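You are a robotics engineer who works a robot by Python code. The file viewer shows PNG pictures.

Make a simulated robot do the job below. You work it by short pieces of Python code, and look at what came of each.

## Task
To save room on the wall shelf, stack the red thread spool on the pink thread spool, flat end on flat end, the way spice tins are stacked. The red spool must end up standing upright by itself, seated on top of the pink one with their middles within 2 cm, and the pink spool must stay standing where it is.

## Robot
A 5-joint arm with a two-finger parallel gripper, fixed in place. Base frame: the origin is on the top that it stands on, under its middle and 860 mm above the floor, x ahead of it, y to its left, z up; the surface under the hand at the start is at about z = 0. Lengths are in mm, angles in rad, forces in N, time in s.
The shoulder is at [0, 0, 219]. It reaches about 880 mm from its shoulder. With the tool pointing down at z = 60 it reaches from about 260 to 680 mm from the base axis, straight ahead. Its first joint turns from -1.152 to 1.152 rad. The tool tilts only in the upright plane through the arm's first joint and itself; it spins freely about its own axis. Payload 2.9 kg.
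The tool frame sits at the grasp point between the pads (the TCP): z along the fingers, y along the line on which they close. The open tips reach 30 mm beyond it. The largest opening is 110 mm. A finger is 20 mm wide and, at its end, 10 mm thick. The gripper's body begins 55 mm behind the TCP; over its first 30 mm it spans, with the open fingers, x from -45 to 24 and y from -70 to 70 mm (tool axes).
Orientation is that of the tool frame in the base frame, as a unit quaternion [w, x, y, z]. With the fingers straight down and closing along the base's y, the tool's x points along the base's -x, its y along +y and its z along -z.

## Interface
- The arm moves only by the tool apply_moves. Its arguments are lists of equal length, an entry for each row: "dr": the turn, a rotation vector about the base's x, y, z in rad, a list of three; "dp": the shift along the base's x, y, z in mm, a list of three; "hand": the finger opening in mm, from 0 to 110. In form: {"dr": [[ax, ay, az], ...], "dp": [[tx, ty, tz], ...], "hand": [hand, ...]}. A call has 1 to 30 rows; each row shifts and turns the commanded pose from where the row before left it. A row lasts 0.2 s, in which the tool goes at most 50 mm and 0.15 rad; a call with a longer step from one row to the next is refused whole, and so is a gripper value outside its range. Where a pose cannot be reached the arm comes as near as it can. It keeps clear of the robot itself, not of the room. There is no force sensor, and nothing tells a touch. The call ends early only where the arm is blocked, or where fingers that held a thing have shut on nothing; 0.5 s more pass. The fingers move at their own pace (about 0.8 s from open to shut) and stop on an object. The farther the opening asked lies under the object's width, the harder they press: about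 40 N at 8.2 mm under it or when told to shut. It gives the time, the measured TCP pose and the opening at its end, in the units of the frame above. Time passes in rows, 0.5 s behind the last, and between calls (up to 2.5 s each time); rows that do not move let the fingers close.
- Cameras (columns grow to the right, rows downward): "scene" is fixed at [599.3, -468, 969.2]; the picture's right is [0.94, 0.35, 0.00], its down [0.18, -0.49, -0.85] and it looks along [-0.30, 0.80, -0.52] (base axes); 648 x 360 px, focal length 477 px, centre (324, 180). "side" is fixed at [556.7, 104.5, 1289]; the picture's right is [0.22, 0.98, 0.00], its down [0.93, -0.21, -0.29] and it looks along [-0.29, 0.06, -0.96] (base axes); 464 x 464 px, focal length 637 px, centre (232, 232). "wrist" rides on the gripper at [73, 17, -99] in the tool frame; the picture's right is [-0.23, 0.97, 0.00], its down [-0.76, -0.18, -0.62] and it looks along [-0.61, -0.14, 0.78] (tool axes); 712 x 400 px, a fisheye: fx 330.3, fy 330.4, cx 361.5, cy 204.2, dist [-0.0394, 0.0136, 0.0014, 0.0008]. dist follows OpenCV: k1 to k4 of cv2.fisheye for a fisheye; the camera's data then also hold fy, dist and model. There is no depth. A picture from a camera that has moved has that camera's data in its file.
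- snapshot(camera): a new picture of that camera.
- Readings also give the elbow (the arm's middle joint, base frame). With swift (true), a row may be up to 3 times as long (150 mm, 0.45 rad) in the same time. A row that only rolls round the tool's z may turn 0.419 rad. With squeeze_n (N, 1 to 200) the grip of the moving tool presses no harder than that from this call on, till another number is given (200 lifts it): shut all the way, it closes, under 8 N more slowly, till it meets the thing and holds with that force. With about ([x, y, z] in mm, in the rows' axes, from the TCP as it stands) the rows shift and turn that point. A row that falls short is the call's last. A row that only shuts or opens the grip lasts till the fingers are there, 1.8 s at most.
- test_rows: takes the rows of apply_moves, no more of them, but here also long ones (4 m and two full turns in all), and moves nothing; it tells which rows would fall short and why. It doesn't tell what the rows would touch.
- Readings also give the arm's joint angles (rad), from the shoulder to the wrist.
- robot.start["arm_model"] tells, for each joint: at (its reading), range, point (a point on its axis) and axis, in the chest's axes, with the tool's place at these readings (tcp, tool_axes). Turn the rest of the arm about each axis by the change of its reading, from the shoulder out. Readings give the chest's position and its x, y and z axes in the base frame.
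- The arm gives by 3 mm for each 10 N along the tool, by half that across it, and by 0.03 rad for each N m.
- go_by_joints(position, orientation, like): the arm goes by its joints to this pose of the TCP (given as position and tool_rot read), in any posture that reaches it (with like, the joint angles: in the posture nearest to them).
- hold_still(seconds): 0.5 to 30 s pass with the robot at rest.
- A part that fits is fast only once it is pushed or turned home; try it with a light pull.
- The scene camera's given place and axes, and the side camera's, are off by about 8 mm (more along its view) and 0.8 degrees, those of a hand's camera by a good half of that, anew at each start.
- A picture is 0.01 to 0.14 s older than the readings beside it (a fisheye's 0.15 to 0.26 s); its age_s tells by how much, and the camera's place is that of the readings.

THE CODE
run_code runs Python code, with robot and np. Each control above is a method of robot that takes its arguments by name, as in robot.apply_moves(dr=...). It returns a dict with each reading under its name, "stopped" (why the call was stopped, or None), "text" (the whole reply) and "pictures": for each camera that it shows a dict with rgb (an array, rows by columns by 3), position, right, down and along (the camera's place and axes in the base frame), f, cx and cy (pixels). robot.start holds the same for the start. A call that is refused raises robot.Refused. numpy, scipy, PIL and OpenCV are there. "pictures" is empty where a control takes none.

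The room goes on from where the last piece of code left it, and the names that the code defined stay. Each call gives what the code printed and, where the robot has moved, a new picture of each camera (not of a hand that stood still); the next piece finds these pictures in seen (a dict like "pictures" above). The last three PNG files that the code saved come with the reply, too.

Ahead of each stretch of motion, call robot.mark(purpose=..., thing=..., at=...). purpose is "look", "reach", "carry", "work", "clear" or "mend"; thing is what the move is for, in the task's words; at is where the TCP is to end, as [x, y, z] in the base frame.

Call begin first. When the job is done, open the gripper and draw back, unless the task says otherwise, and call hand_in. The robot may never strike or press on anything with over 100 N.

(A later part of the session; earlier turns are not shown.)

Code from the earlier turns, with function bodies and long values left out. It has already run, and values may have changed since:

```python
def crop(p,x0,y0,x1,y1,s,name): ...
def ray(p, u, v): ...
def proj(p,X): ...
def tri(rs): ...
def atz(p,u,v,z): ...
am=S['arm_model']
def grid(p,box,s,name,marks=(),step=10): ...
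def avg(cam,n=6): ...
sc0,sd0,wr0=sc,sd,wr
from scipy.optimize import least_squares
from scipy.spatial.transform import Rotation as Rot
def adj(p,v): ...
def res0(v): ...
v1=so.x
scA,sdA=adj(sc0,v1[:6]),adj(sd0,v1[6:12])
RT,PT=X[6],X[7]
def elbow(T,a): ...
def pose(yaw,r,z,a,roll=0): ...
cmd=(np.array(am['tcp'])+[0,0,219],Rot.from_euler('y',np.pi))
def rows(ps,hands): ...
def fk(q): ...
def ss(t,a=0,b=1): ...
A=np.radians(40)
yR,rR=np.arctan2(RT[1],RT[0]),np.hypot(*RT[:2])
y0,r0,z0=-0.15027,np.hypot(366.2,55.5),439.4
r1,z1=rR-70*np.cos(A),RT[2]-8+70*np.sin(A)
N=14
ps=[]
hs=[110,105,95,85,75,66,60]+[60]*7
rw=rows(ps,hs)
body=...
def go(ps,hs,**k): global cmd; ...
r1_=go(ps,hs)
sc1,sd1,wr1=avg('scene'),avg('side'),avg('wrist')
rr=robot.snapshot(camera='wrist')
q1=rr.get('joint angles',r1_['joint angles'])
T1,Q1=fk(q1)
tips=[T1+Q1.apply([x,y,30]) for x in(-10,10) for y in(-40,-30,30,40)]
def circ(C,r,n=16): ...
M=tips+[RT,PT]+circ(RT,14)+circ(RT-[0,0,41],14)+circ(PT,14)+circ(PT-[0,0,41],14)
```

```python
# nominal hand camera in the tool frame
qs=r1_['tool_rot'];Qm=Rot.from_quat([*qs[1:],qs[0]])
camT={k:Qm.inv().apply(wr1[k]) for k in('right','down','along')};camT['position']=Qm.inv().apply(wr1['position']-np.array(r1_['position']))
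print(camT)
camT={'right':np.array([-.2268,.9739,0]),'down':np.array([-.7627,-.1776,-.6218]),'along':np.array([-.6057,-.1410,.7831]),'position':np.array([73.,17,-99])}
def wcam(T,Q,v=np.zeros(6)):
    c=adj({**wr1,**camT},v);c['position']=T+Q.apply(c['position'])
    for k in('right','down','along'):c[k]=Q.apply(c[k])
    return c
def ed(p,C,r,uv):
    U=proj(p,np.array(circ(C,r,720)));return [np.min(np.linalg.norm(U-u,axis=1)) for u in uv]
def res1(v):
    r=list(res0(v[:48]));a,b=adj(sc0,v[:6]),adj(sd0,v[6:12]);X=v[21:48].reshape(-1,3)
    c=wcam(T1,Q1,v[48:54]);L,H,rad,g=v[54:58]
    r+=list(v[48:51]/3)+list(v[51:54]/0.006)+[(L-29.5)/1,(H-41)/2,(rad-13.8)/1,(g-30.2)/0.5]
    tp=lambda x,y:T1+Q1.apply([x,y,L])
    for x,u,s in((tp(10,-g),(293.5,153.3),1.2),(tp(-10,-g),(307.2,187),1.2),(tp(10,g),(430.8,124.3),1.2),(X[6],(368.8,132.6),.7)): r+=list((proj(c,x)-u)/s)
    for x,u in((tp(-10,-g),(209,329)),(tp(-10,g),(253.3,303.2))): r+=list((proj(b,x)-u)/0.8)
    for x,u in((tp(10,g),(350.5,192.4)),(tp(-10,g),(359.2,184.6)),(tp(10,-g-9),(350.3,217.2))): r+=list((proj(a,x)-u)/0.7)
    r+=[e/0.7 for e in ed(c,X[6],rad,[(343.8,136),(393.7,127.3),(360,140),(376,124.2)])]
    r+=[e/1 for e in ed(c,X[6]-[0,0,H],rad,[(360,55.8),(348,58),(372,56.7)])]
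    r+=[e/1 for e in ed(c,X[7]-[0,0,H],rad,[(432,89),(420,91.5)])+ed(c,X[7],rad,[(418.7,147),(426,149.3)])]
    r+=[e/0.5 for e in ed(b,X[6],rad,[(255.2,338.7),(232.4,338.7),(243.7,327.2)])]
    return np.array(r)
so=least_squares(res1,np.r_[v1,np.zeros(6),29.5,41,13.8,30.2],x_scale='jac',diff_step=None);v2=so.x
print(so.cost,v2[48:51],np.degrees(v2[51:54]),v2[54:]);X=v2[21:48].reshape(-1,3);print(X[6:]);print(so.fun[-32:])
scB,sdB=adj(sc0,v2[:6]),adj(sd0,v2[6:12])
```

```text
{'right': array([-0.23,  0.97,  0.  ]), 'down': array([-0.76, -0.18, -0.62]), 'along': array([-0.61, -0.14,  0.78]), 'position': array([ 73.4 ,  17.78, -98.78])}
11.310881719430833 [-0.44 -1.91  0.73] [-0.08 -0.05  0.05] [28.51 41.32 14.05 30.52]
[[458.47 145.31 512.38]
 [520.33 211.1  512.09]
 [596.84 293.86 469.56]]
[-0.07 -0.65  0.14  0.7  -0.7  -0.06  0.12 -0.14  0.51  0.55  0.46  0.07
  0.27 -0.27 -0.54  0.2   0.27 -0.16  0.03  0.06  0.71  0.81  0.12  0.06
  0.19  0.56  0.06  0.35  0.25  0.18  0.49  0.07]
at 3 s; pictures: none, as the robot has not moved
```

```python
RT,PT=X[6].copy(),X[7].copy();H=v2[55];cv=v2[48:54]
yR,rR=np.arctan2(RT[1],RT[0]),np.hypot(*RT[:2])
def cyl(p): return np.array([np.arctan2(p[1],p[0]),np.hypot(p[0],p[1]),p[2]])
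G=np.array([yR,rR-7*np.cos(A),RT[2]-8+7*np.sin(A)]);c0=cyl(cmd[0])
ps=[pose(*(c0+(G-c0)*ss(i/7)),A) for i in range(1,8)]
robot.mark(purpose="reach",thing="red thread spool",at=ps[-1][0].tolist())
r2=go(ps,[60]*7)
T2,Q2=fk(r2['joint angles'])
sc2,sd2,wr2=avg('scene',2),avg('side',2),avg('wrist',2)
M=[RT,PT]+circ(RT,14)+circ(RT-[0,0,H],14)+circ(PT,14)+circ(PT-[0,0,H],14)
grid(wr2,(260,60,500,260),5,'a.png',[proj(wcam(T2,Q2,cv),x) for x in M])
grid(sc2,(270,160,440,255),7,'b.png')
grid(sd2,(190,280,330,400),8,'c.png')
```

```text
time: 5.3
position: [453.7, 142.6, 509.2]
tool_rot: [0.419, -0.139, 0.895, 0.065]
gripper_width: 59.9
joint angles: [-0.307, -0.115, 0.0, 1.541, 0.0, 0.841, -0.002]
elbow: [-12.2, -1.7, 558.9]
joints allow a turn about the tool's z of: [2.967, -2.967]
chest position: [-0.6, 0.4, 219.7]
chest axes: [[1.0, 0.0, 0.0], [0.0, 1.0, 0.0], [0.0, 0.0, 1.0]]
cmd [453.36 143.69 508.88] fk [454.06 143.88 509.01] stopped None
at 5 s; pictures: scene, wrist, side, a.png, b.png, c.png
```

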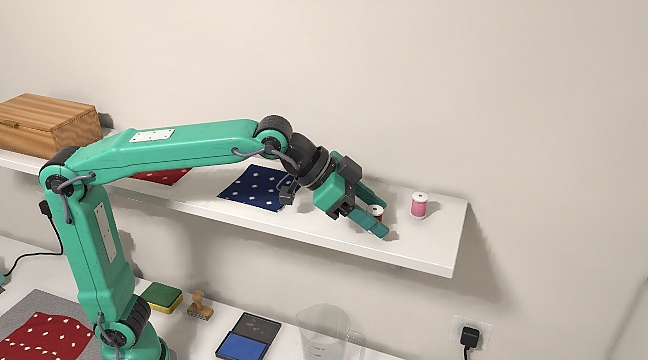

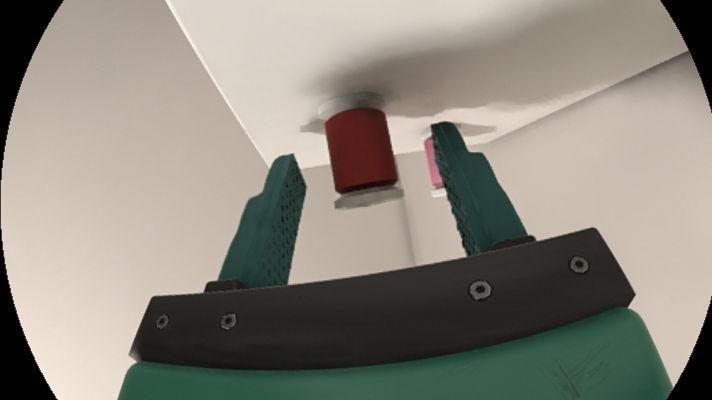

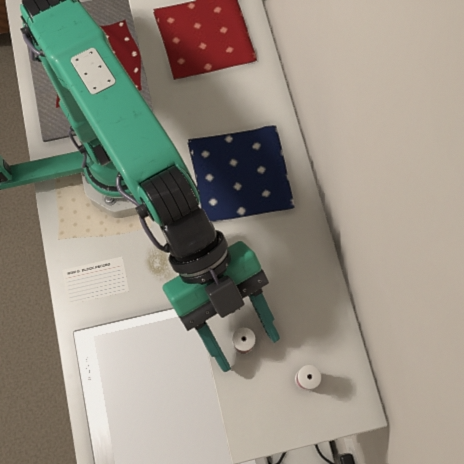

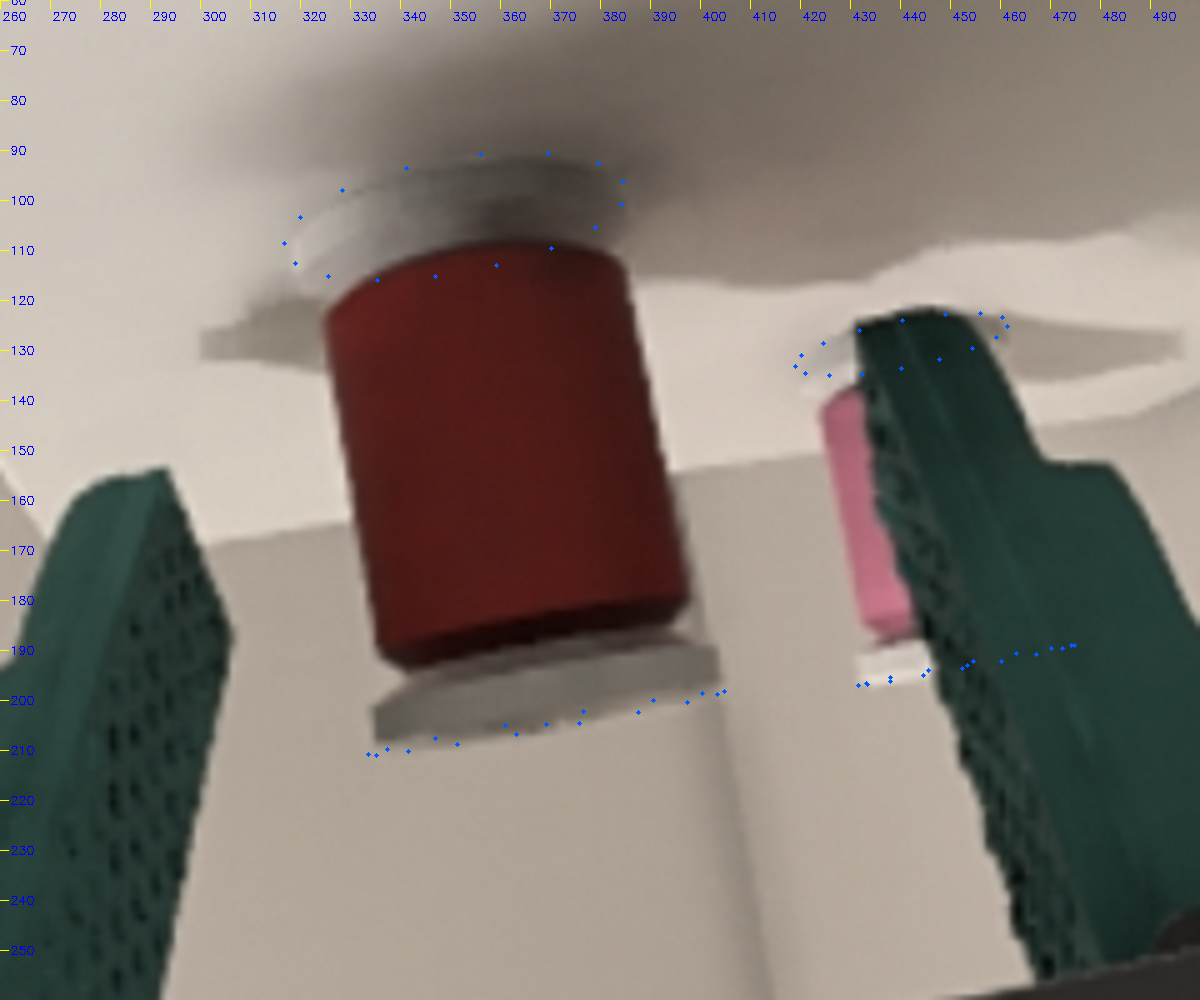

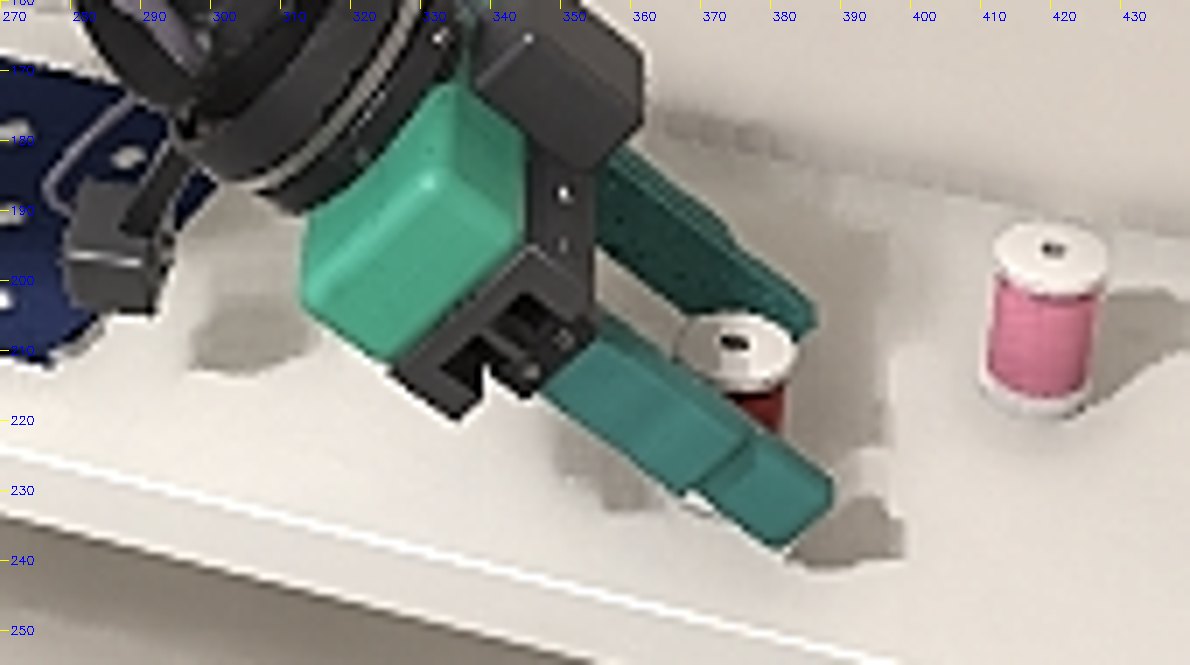

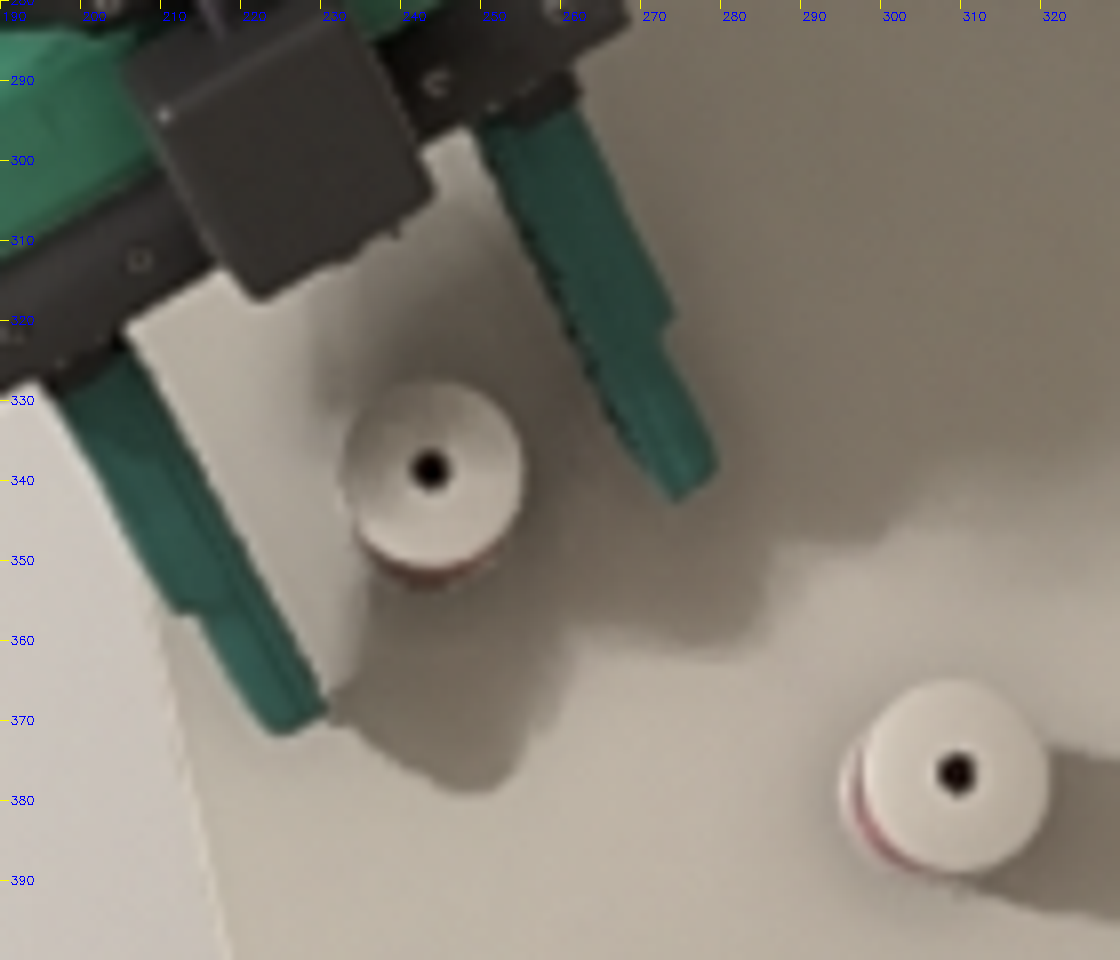

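```python
r3=go([cmd],[0],squeeze_n=15)
T3,Q3=fk(r3['joint angles'])
sc3,sd3,wr3=avg('scene',2),avg('side',2),avg('wrist',2)
grid(wr3,(260,60,500,260),5,'a.png',[proj(wcam(T3,Q3,cv),x) for x in M])
grid(sc3,(270,160,440,255),7,'b.png')
grid(sd3,(190,280,330,400),8,'c.png')
```

```text
time: 8.5
position: [453.8, 142.5, 509.0]
tool_rot: [0.419, -0.139, 0.895, 0.065]
gripper_width: 27.1
joint angles: [-0.307, -0.115, 0.0, 1.541, 0.0, 0.841, -0.002]
elbow: [-12.2, -1.7, 558.9]
joints allow a turn about the tool's z of: [2.967, -2.967]
chest position: [-0.6, 0.4, 219.7]
chest axes: [[1.0, 0.0, 0.0], [0.0, 1.0, 0.0], [0.0, 0.0, 1.0]]
cmd [453.36 143.69 508.88] fk [454.06 143.88 509.01] stopped None
at 9 s; pictures: scene, wrist, side, a.png, b.png, c.png
```

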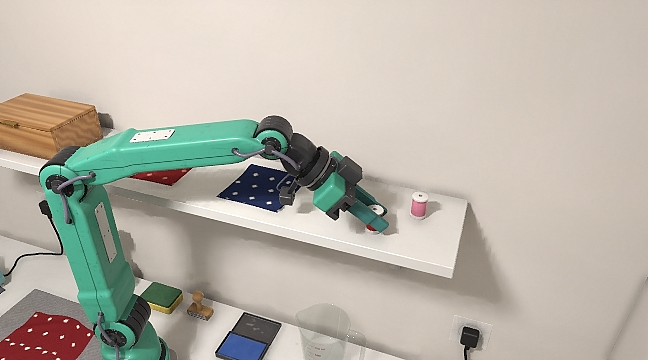

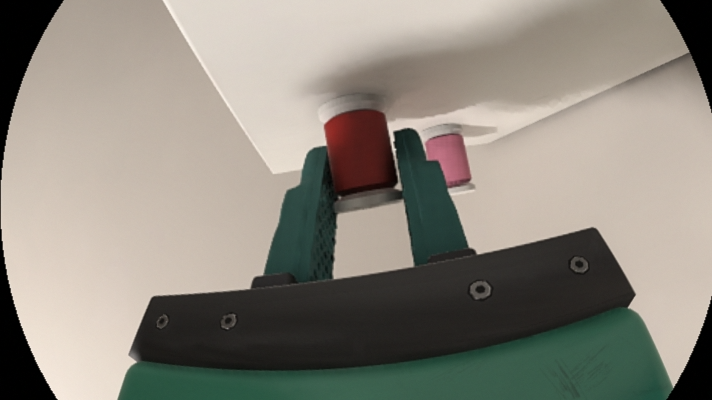

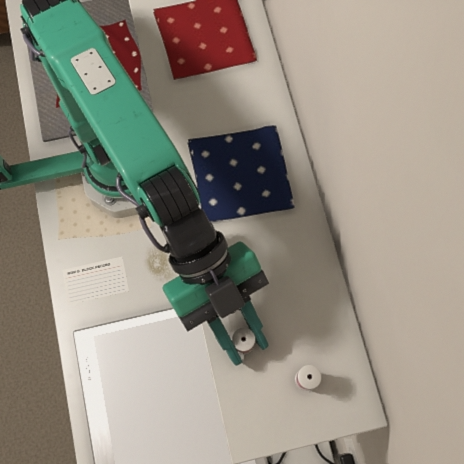

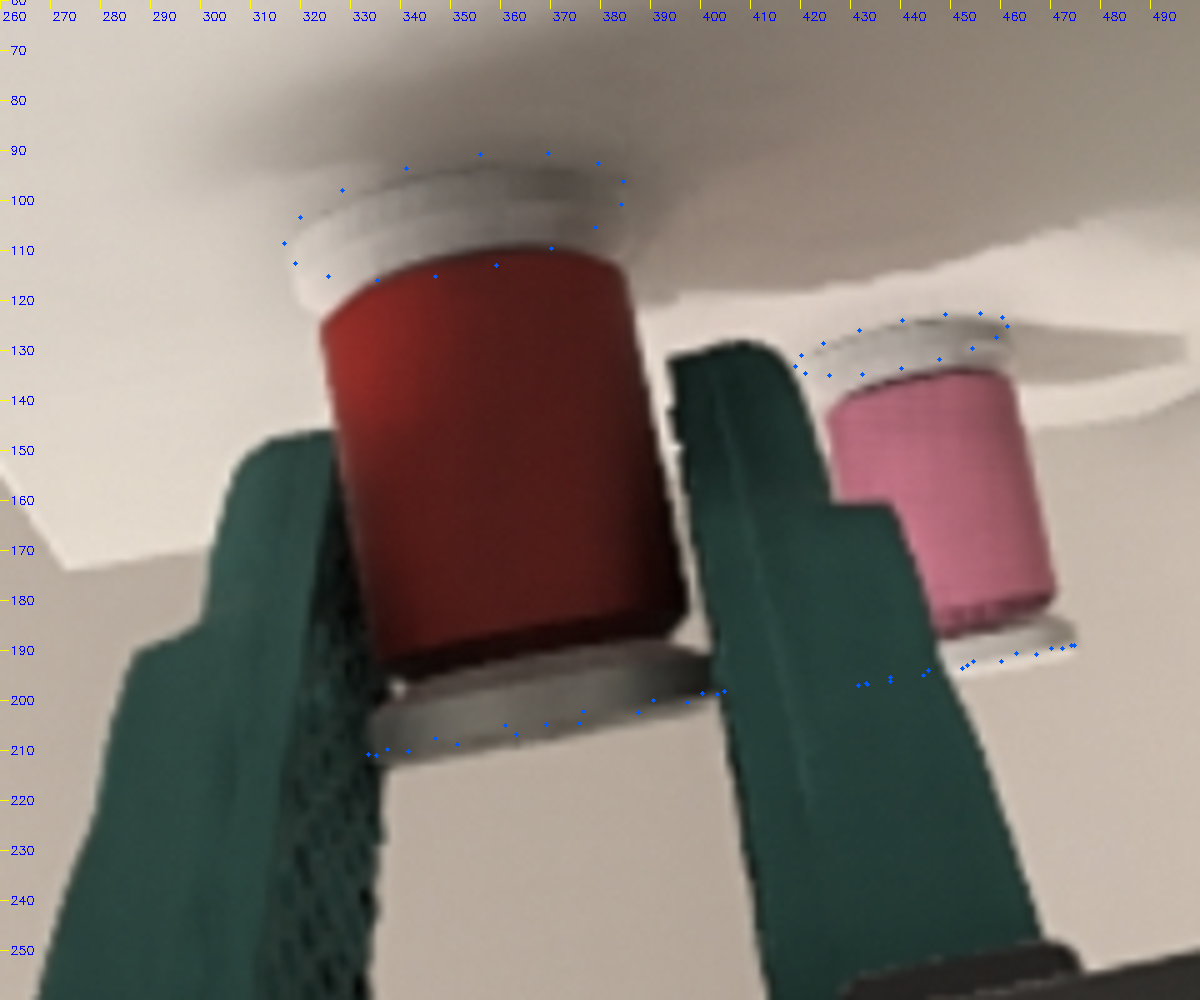

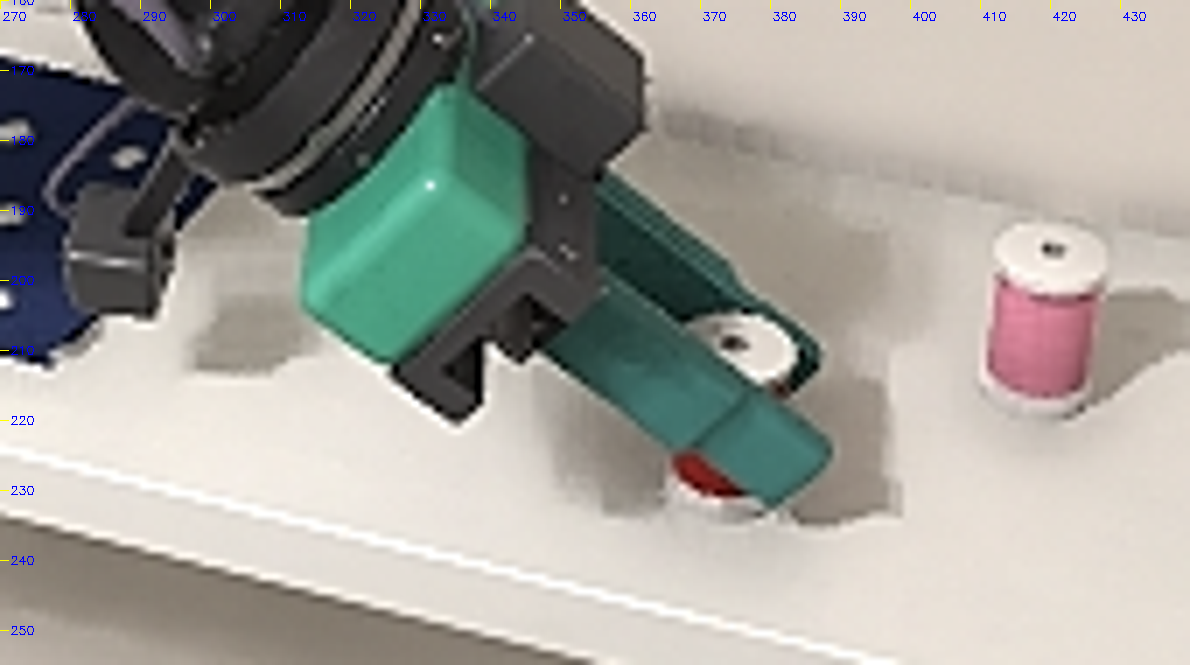

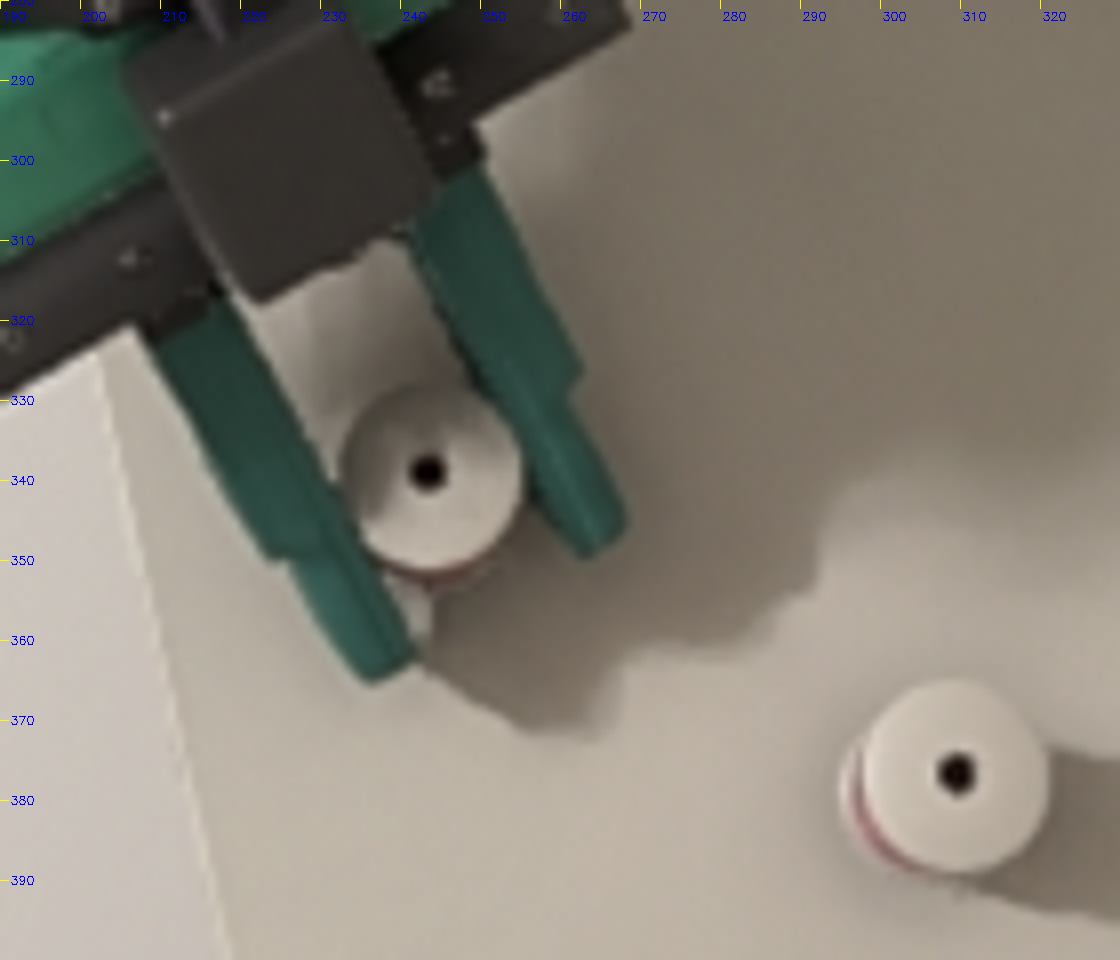

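```python
yP,rP=np.arctan2(PT[1],PT[0]),np.hypot(*PT[:2])
c0=cyl(cmd[0]);c1=np.array([yP,rP-(rR-c0[1]),c0[2]+41+10])
N=12;ps=[]
for i in range(1,N+1):
    t=i/N;c=c0+(c1-c0)*ss(t,0.15,0.95);c[2]=c0[2]+60*ss(t,0,0.55)-9*ss(t,0.7,1);ps.append(pose(*c,A))
    print(ps[-1][0],elbow(ps[-1][0],A)[0])
tr=robot.test_rows(**rows(ps,[0]*N))['text'];print(tr)
if 'every row is in reach' in tr:
    robot.mark(purpose="carry",thing="red thread spool",at=(ps[-1][0]-[0,0,10]).tolist())
    r4=go(ps,[0]*N)
    T4,Q4=fk(r4['joint angles'])
```

```text
[453.36 143.69 512.59] [ -9.25  -2.93 560.13]
[453.44 143.77 522.07] [ -6.81  -2.16 560.19]
[456.17 146.28 534.8 ] [ -0.01  -0.   560.26]
[462.04 151.79 548.28] [ 11.37   3.74 560.05]
[470.12 159.6  560.01] [ 25.57   8.68 559.19]
[479.45 168.98 567.48] [ 40.36  14.22 557.57]
[489.12 179.14 568.88] [ 53.44  19.57 555.49]
[498.29 189.18 568.88] [ 65.61  24.91 552.97]
[506.16 198.16 568.21] [ 76.06  29.78 550.35]
[511.99 205.03 565.13] [ 82.68  33.11 548.44]
[515.06 208.73 561.58] [ 85.28  34.56 547.62]
[515.36 209.08 559.88] [ 84.88  34.43 547.74]
every row is in reach
time: 11.7
position: [515.1, 209.7, 560.1]
tool_rot: [0.416, -0.175, 0.889, 0.082]
gripper_width: 27.1
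joint angles: [-0.387, 0.185, 0.0, 1.047, 0.0, 1.035, 0.0]
elbow: [85.4, 32.1, 543.6]
joints allow a turn about the tool's z of: [2.967, -2.967]
chest position: [-0.6, 0.4, 219.7]
chest axes: [[1.0, 0.0, 0.0], [0.0, 1.0, 0.0], [0.0, 0.0, 1.0]]
cmd [515.36 209.08 559.88] fk [515.22 209.9  559.37] stopped None
at 12 s; pictures: scene, wrist, side
```

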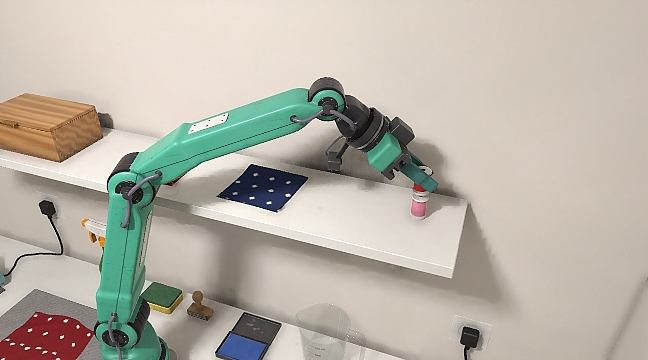

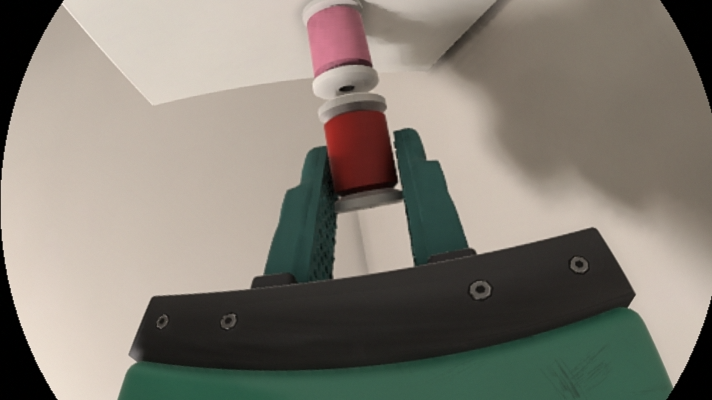

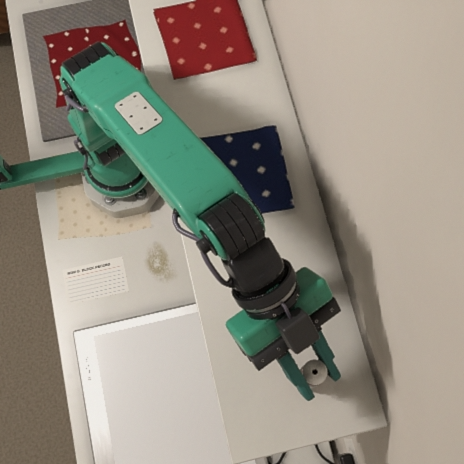

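```python
sc4,sd4,wr4=avg('scene',3),avg('side',3),avg('wrist',3)
print(wr4['position'],wcam(T4,Q4)['position'],wr3['position'],wcam(T3,Q3)['position'])
top=PT+[0,0,51]
M=[PT,top]+circ(top,14)+circ(top-[0,0,H],14)+circ(PT,14)+circ(PT-[0,0,H],14)
grid(wr4,(270,0,440,220),5,'a.png',[proj(wcam(T4,Q4,cv),x) for x in M])
grid(sc4,(390,150,450,230),13,'b.png',[proj(scB,x) for x in M])
grid(sd4,(280,340,350,410),12,'c.png',[proj(sdB,x) for x in [top]+circ(top,14)])
def hole(p,u,v,r=5):
    g=p['rgb'].astype(float).mean(2);y,x=np.mgrid[0:g.shape[0],0:g.shape[1]]+.5
    for i in range(3):
        m=np.hypot(x-u,y-v)<r;w=np.clip(0.6*np.percentile(g[m],70)-g,0,None)*m;u,v=(w*x).sum()/w.sum(),(w*y).sum()/w.sum()
    return u,v
h=hole(sd4,315,372);print(h,atz(sdB,*h,top[2]),atz(sdB,*hole(sd1,309.5,376.7),PT[2]))
```

```text
[395.7 179.3 566.1] [395.11 179.31 566.85] [333.1 123.5 516.8] [331.91 122.84 516.47]
(np.float64(314.9267490598234), np.float64(371.977096138235)) [519.6  211.47 563.09] [520.32 211.31 512.09]
at 12 s; pictures: a.png, b.png, c.png
```

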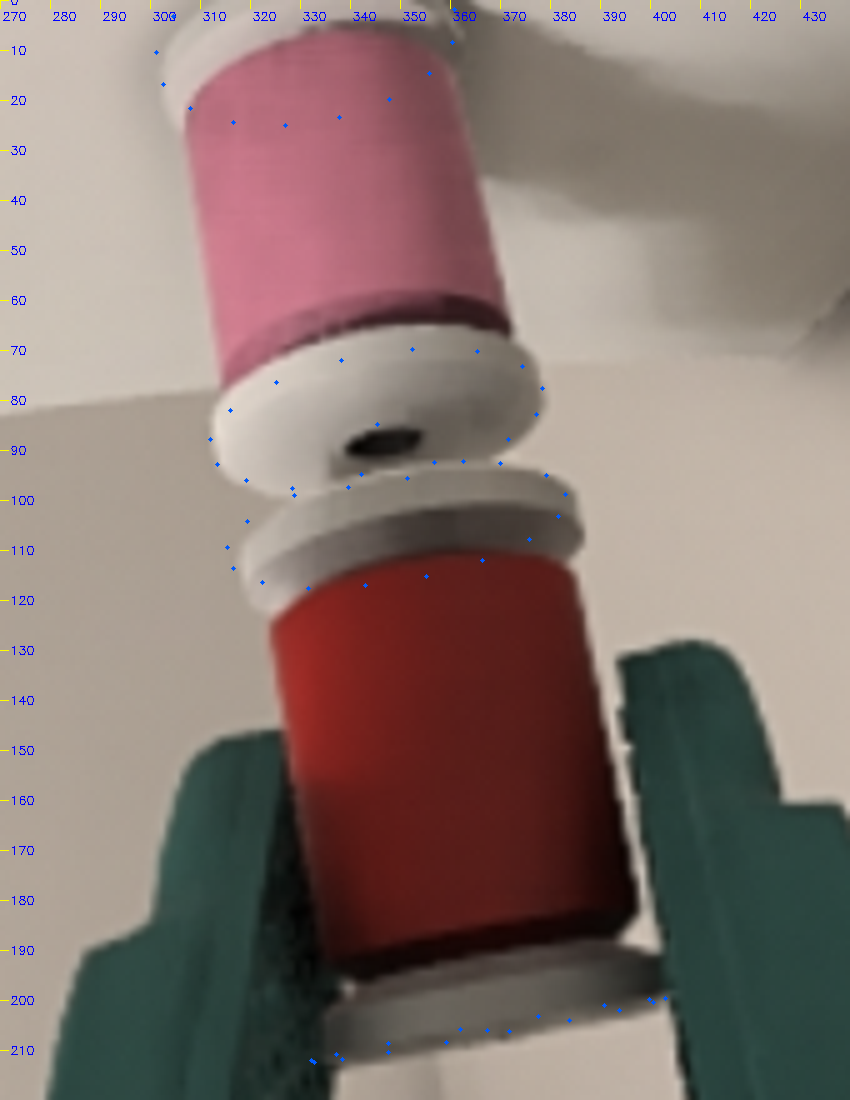

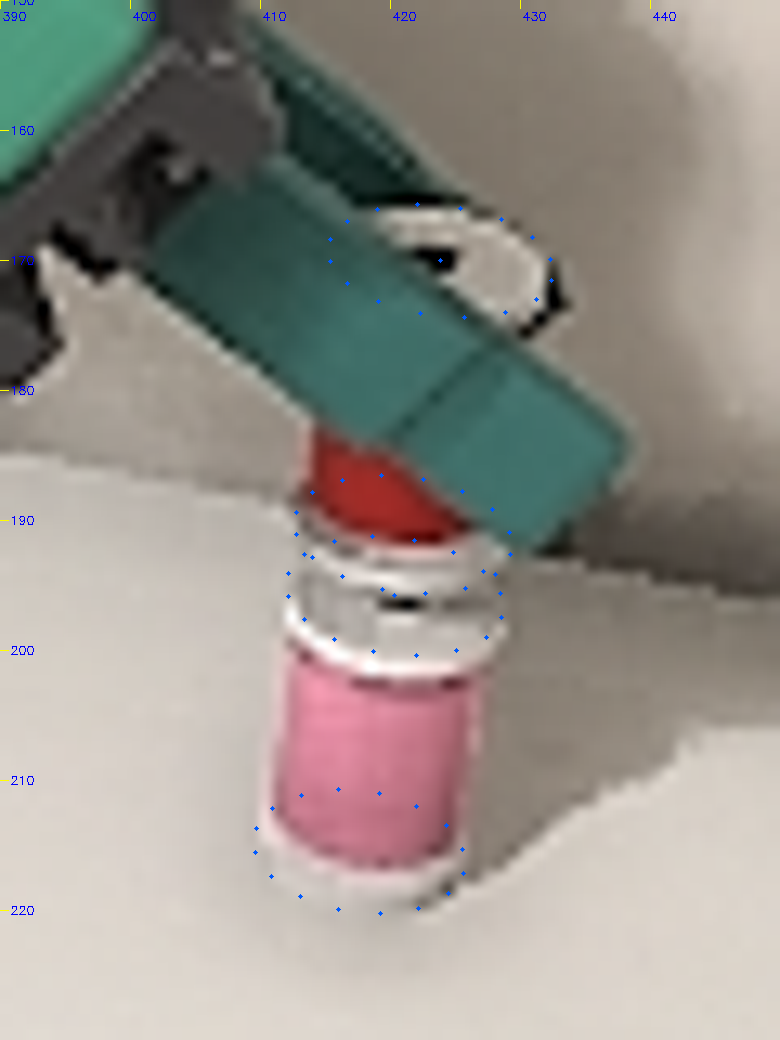

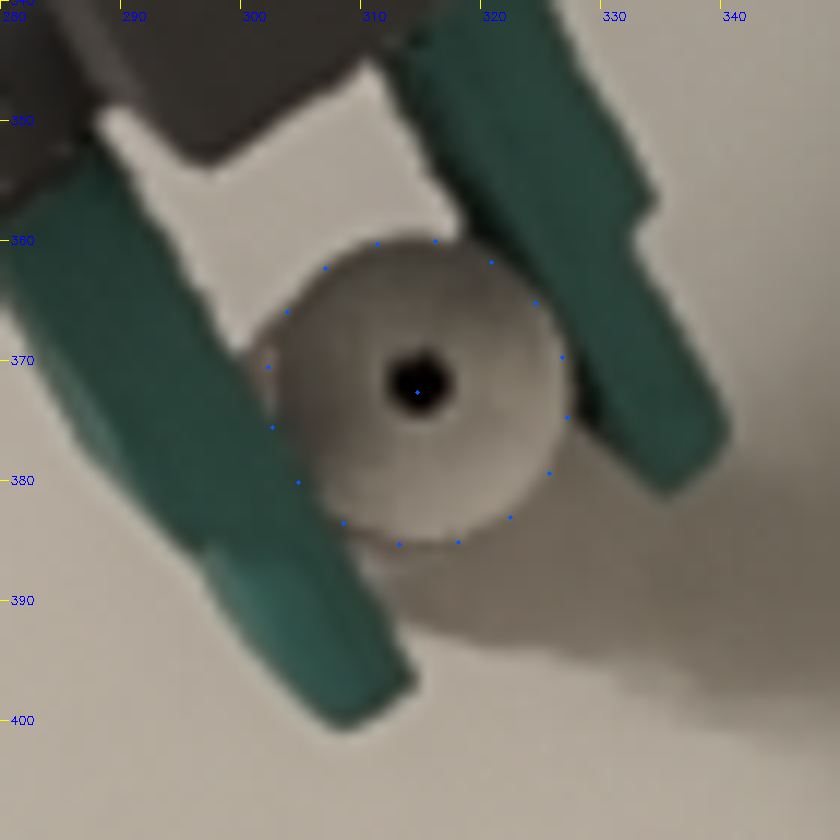

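```python
c0=cyl(cmd[0]);c1=c0+[-0.0006,0.4,-10.2]
ps=[pose(*(c0+(c1-c0)*f),A) for f in(0.25,0.6,0.87,1)]
r5=go(ps,[0]*4);T5,Q5=fk(r5['joint angles'])
sc5,sd5,wr5=avg('scene',3),avg('side',3),avg('wrist',3)
grid(wr5,(270,0,440,220),5,'a.png');grid(sc5,(390,150,450,230),13,'b.png')
h=hole(sd5,314,373);print(h,atz(sdB,*h,PT[2]+41))
```

```text
time: 12.9
position: [515.9, 209.2, 550.2]
tool_rot: [0.417, -0.173, 0.889, 0.081]
gripper_width: 27.1
joint angles: [-0.386, 0.171, 0.0, 1.091, 0.0, 1.0, -0.002]
elbow: [80.1, 32.6, 549.5]
joints allow a turn about the tool's z of: [2.967, -2.967]
chest position: [-0.6, 0.4, 219.7]
chest axes: [[1.0, 0.0, 0.0], [0.0, 1.0, 0.0], [0.0, 0.0, 1.0]]
cmd [515.86 208.92 549.68] fk [515.53 209.43 552.  ] stopped None
(np.float64(313.7234382276628), np.float64(373.42417337502496)) [520.21 211.17 553.09]
at 13 s; pictures: scene, wrist, side, a.png, b.png
```

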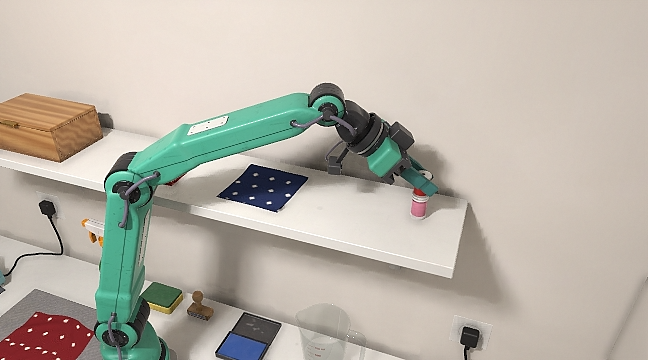

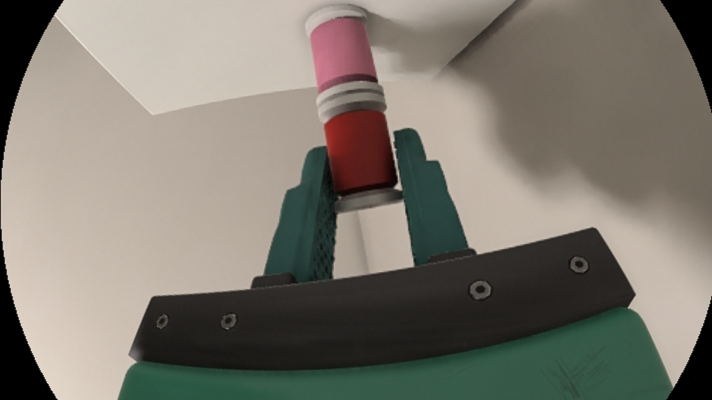

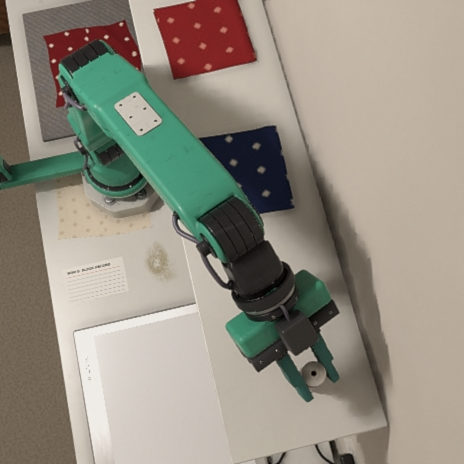

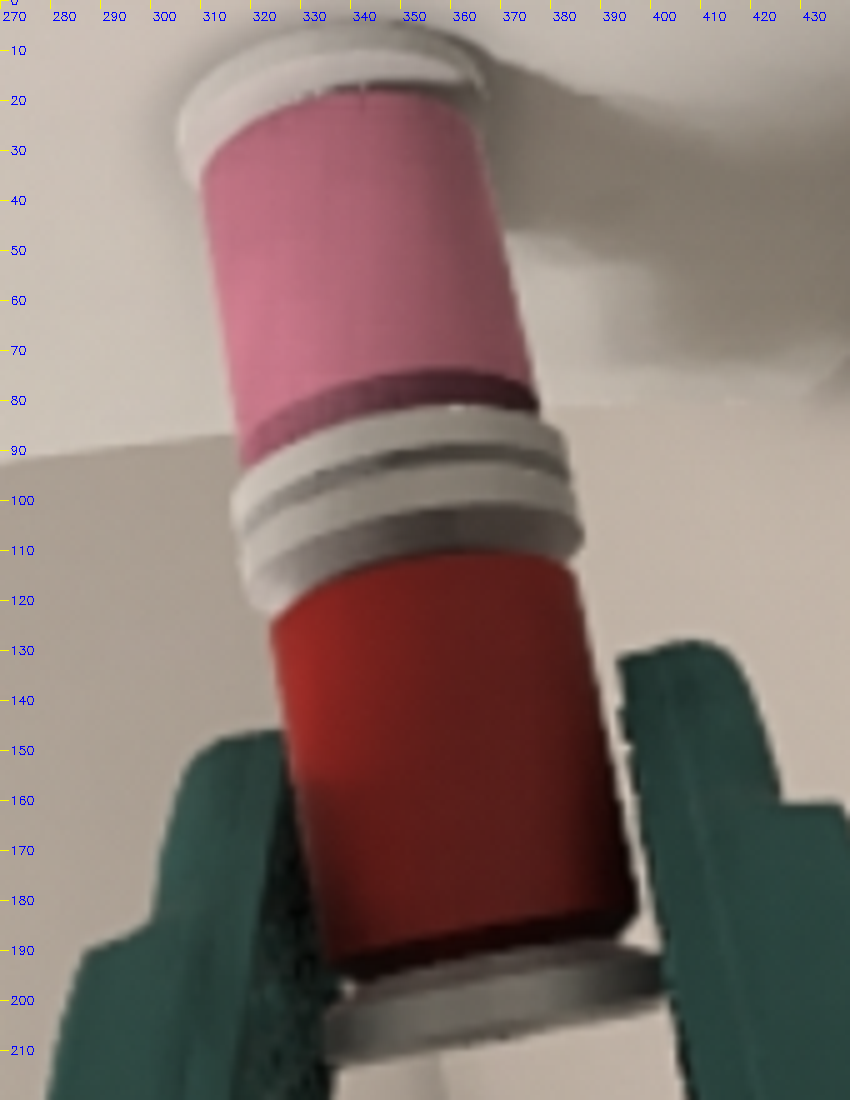

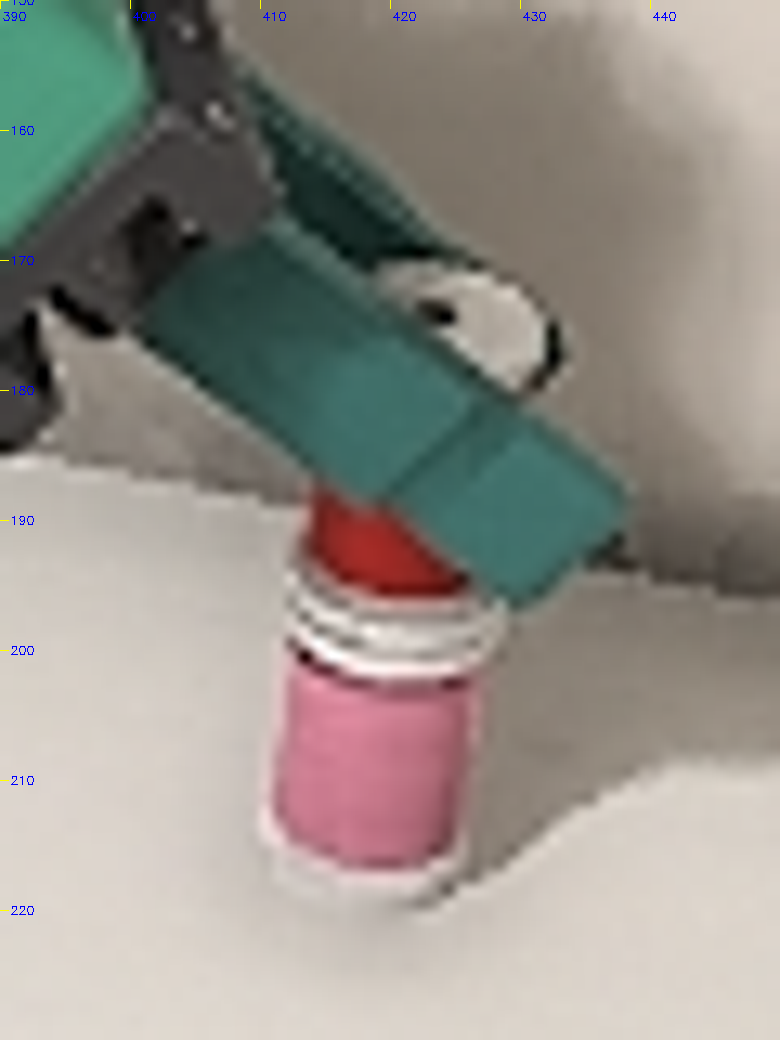

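```python
c0=cyl(cmd[0]);c1=c0+[0,0,-1.6]
ps=[pose(*(c0+(c1-c0)*f),A) for f in(0.6,1)]
r6=go(ps,[0]*2);T6,Q6=fk(r6['joint angles'])
sc6,sd6,wr6=avg('scene',3),avg('side',3),avg('wrist',3)
grid(wr6,(270,0,440,220),5,'a.png');grid(sc6,(390,150,450,230),13,'b.png')
h=hole(sd6,314,373);print(h,atz(sdB,*h,PT[2]+41))
```

```text
time: 13.3
position: [515.7, 209.1, 550.2]
tool_rot: [0.42, -0.174, 0.887, 0.081]
gripper_width: 27.1
joint angles: [-0.386, 0.169, 0.0, 1.094, 0.0, 0.997, -0.002]
elbow: [81.2, 31.6, 546.5]
joints allow a turn about the tool's z of: [2.967, -2.967]
chest position: [-0.6, 0.4, 219.7]
chest axes: [[1.0, 0.0, 0.0001], [0.0, 1.0, 0.0], [-0.0001, 0.0, 1.0]]
cmd [515.86 208.92 548.08] fk [515.27 209.32 552.16] stopped None
(np.float64(313.62173688291546), np.float64(373.1907038855863)) [519.93 211.13 553.09]
at 13 s; pictures: scene, wrist, side, a.png, b.png
```

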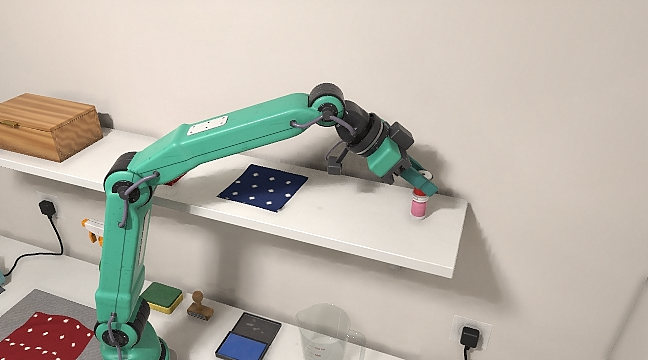

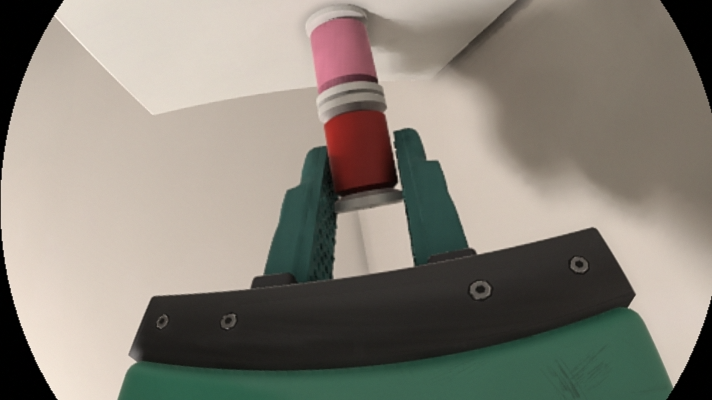

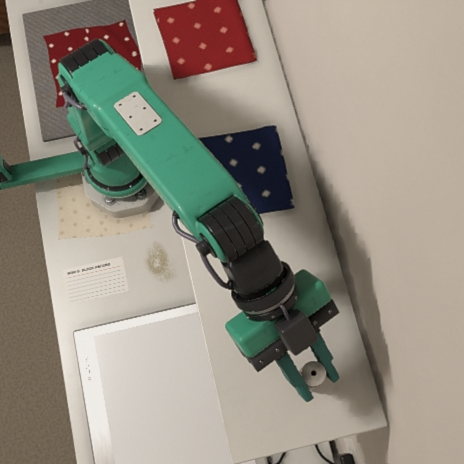

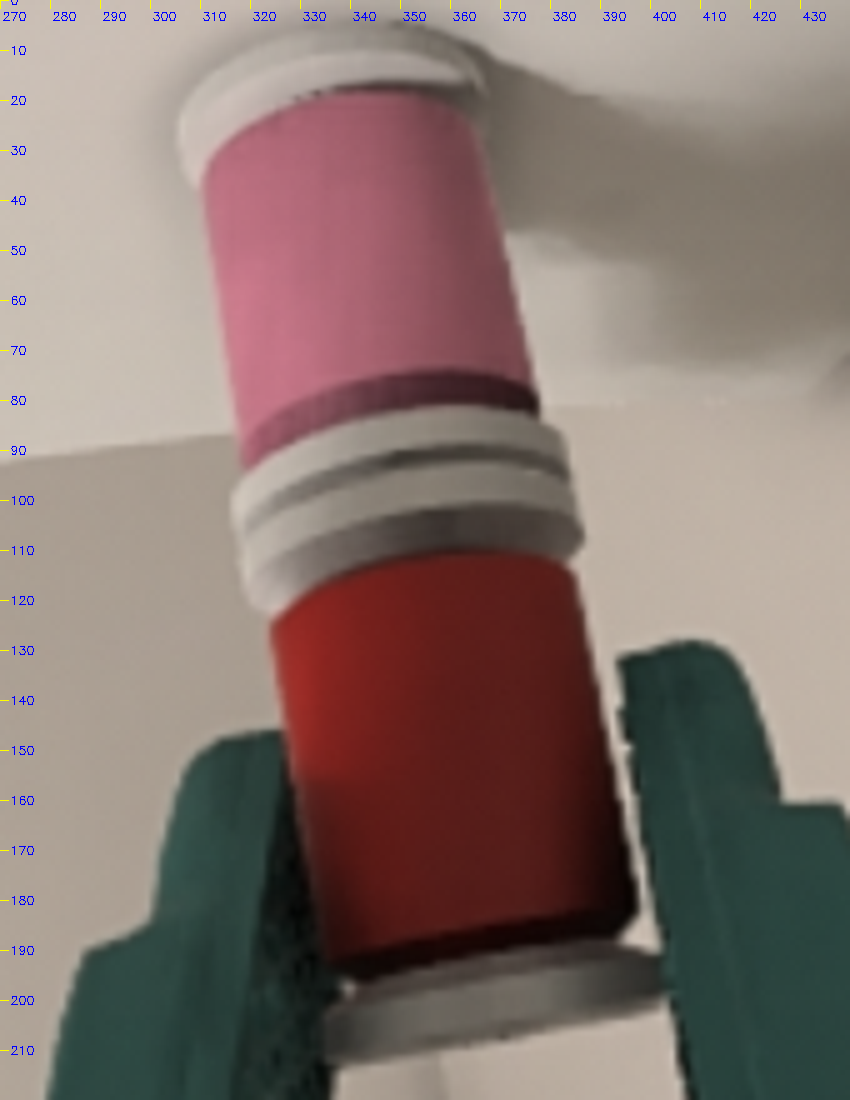

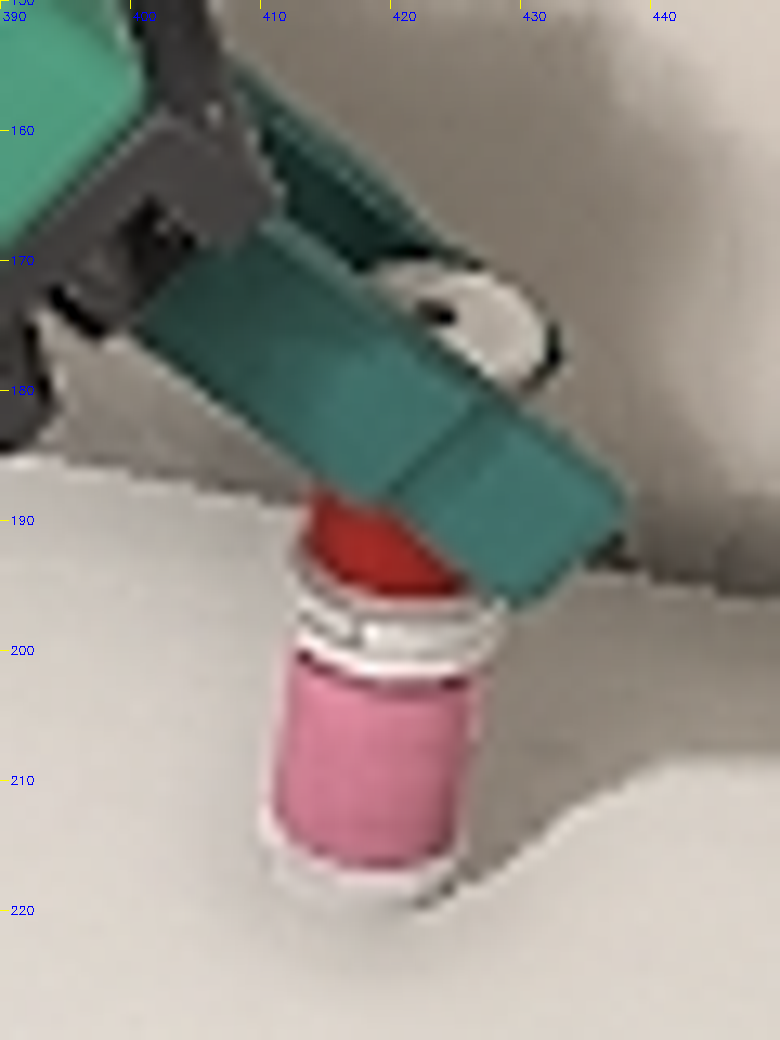

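```python
c0=cyl(cmd[0]);c1=c0+[0,0,2.4]
cend=c1+[0,-95*np.cos(A),95*np.sin(A)]
robot.mark(purpose="clear",thing="red thread spool",at=pose(*cend,A)[0].tolist())
ps=[pose(*c1,A)]*5
r7=go(ps,[0,31,38,50,62]);T7,Q7=fk(r7['joint angles'])
sc7,sd7,wr7=avg('scene',3),avg('side',3),avg('wrist',3)
grid(wr7,(270,0,440,220),5,'a.png');grid(sc7,(390,150,450,230),13,'b.png')
h=hole(sd7,314,373);print(h,atz(sdB,*h,PT[2]+42))
```

```text
time: 14.4
position: [515.2, 209.9, 551.2]
tool_rot: [0.414, -0.174, 0.89, 0.08]
gripper_width: 62.0
joint angles: [-0.386, 0.176, 0.0, 1.084, 0.0, 1.011, -0.002]
elbow: [81.0, 35.5, 548.6]
joints allow a turn about the tool's z of: [2.967, -2.967]
chest position: [-0.6, 0.4, 219.7]
chest axes: [[1.0, 0.0, 0.0], [0.0, 1.0, 0.0], [0.0, 0.0, 1.0]]
cmd [515.86 208.92 550.48] fk [515.74 209.51 550.8 ] stopped None
(np.float64(313.9698795180723), np.float64(373.5251637618435)) [520.44 211.27 554.09]
at 14 s; pictures: scene, wrist, side, a.png, b.png
```

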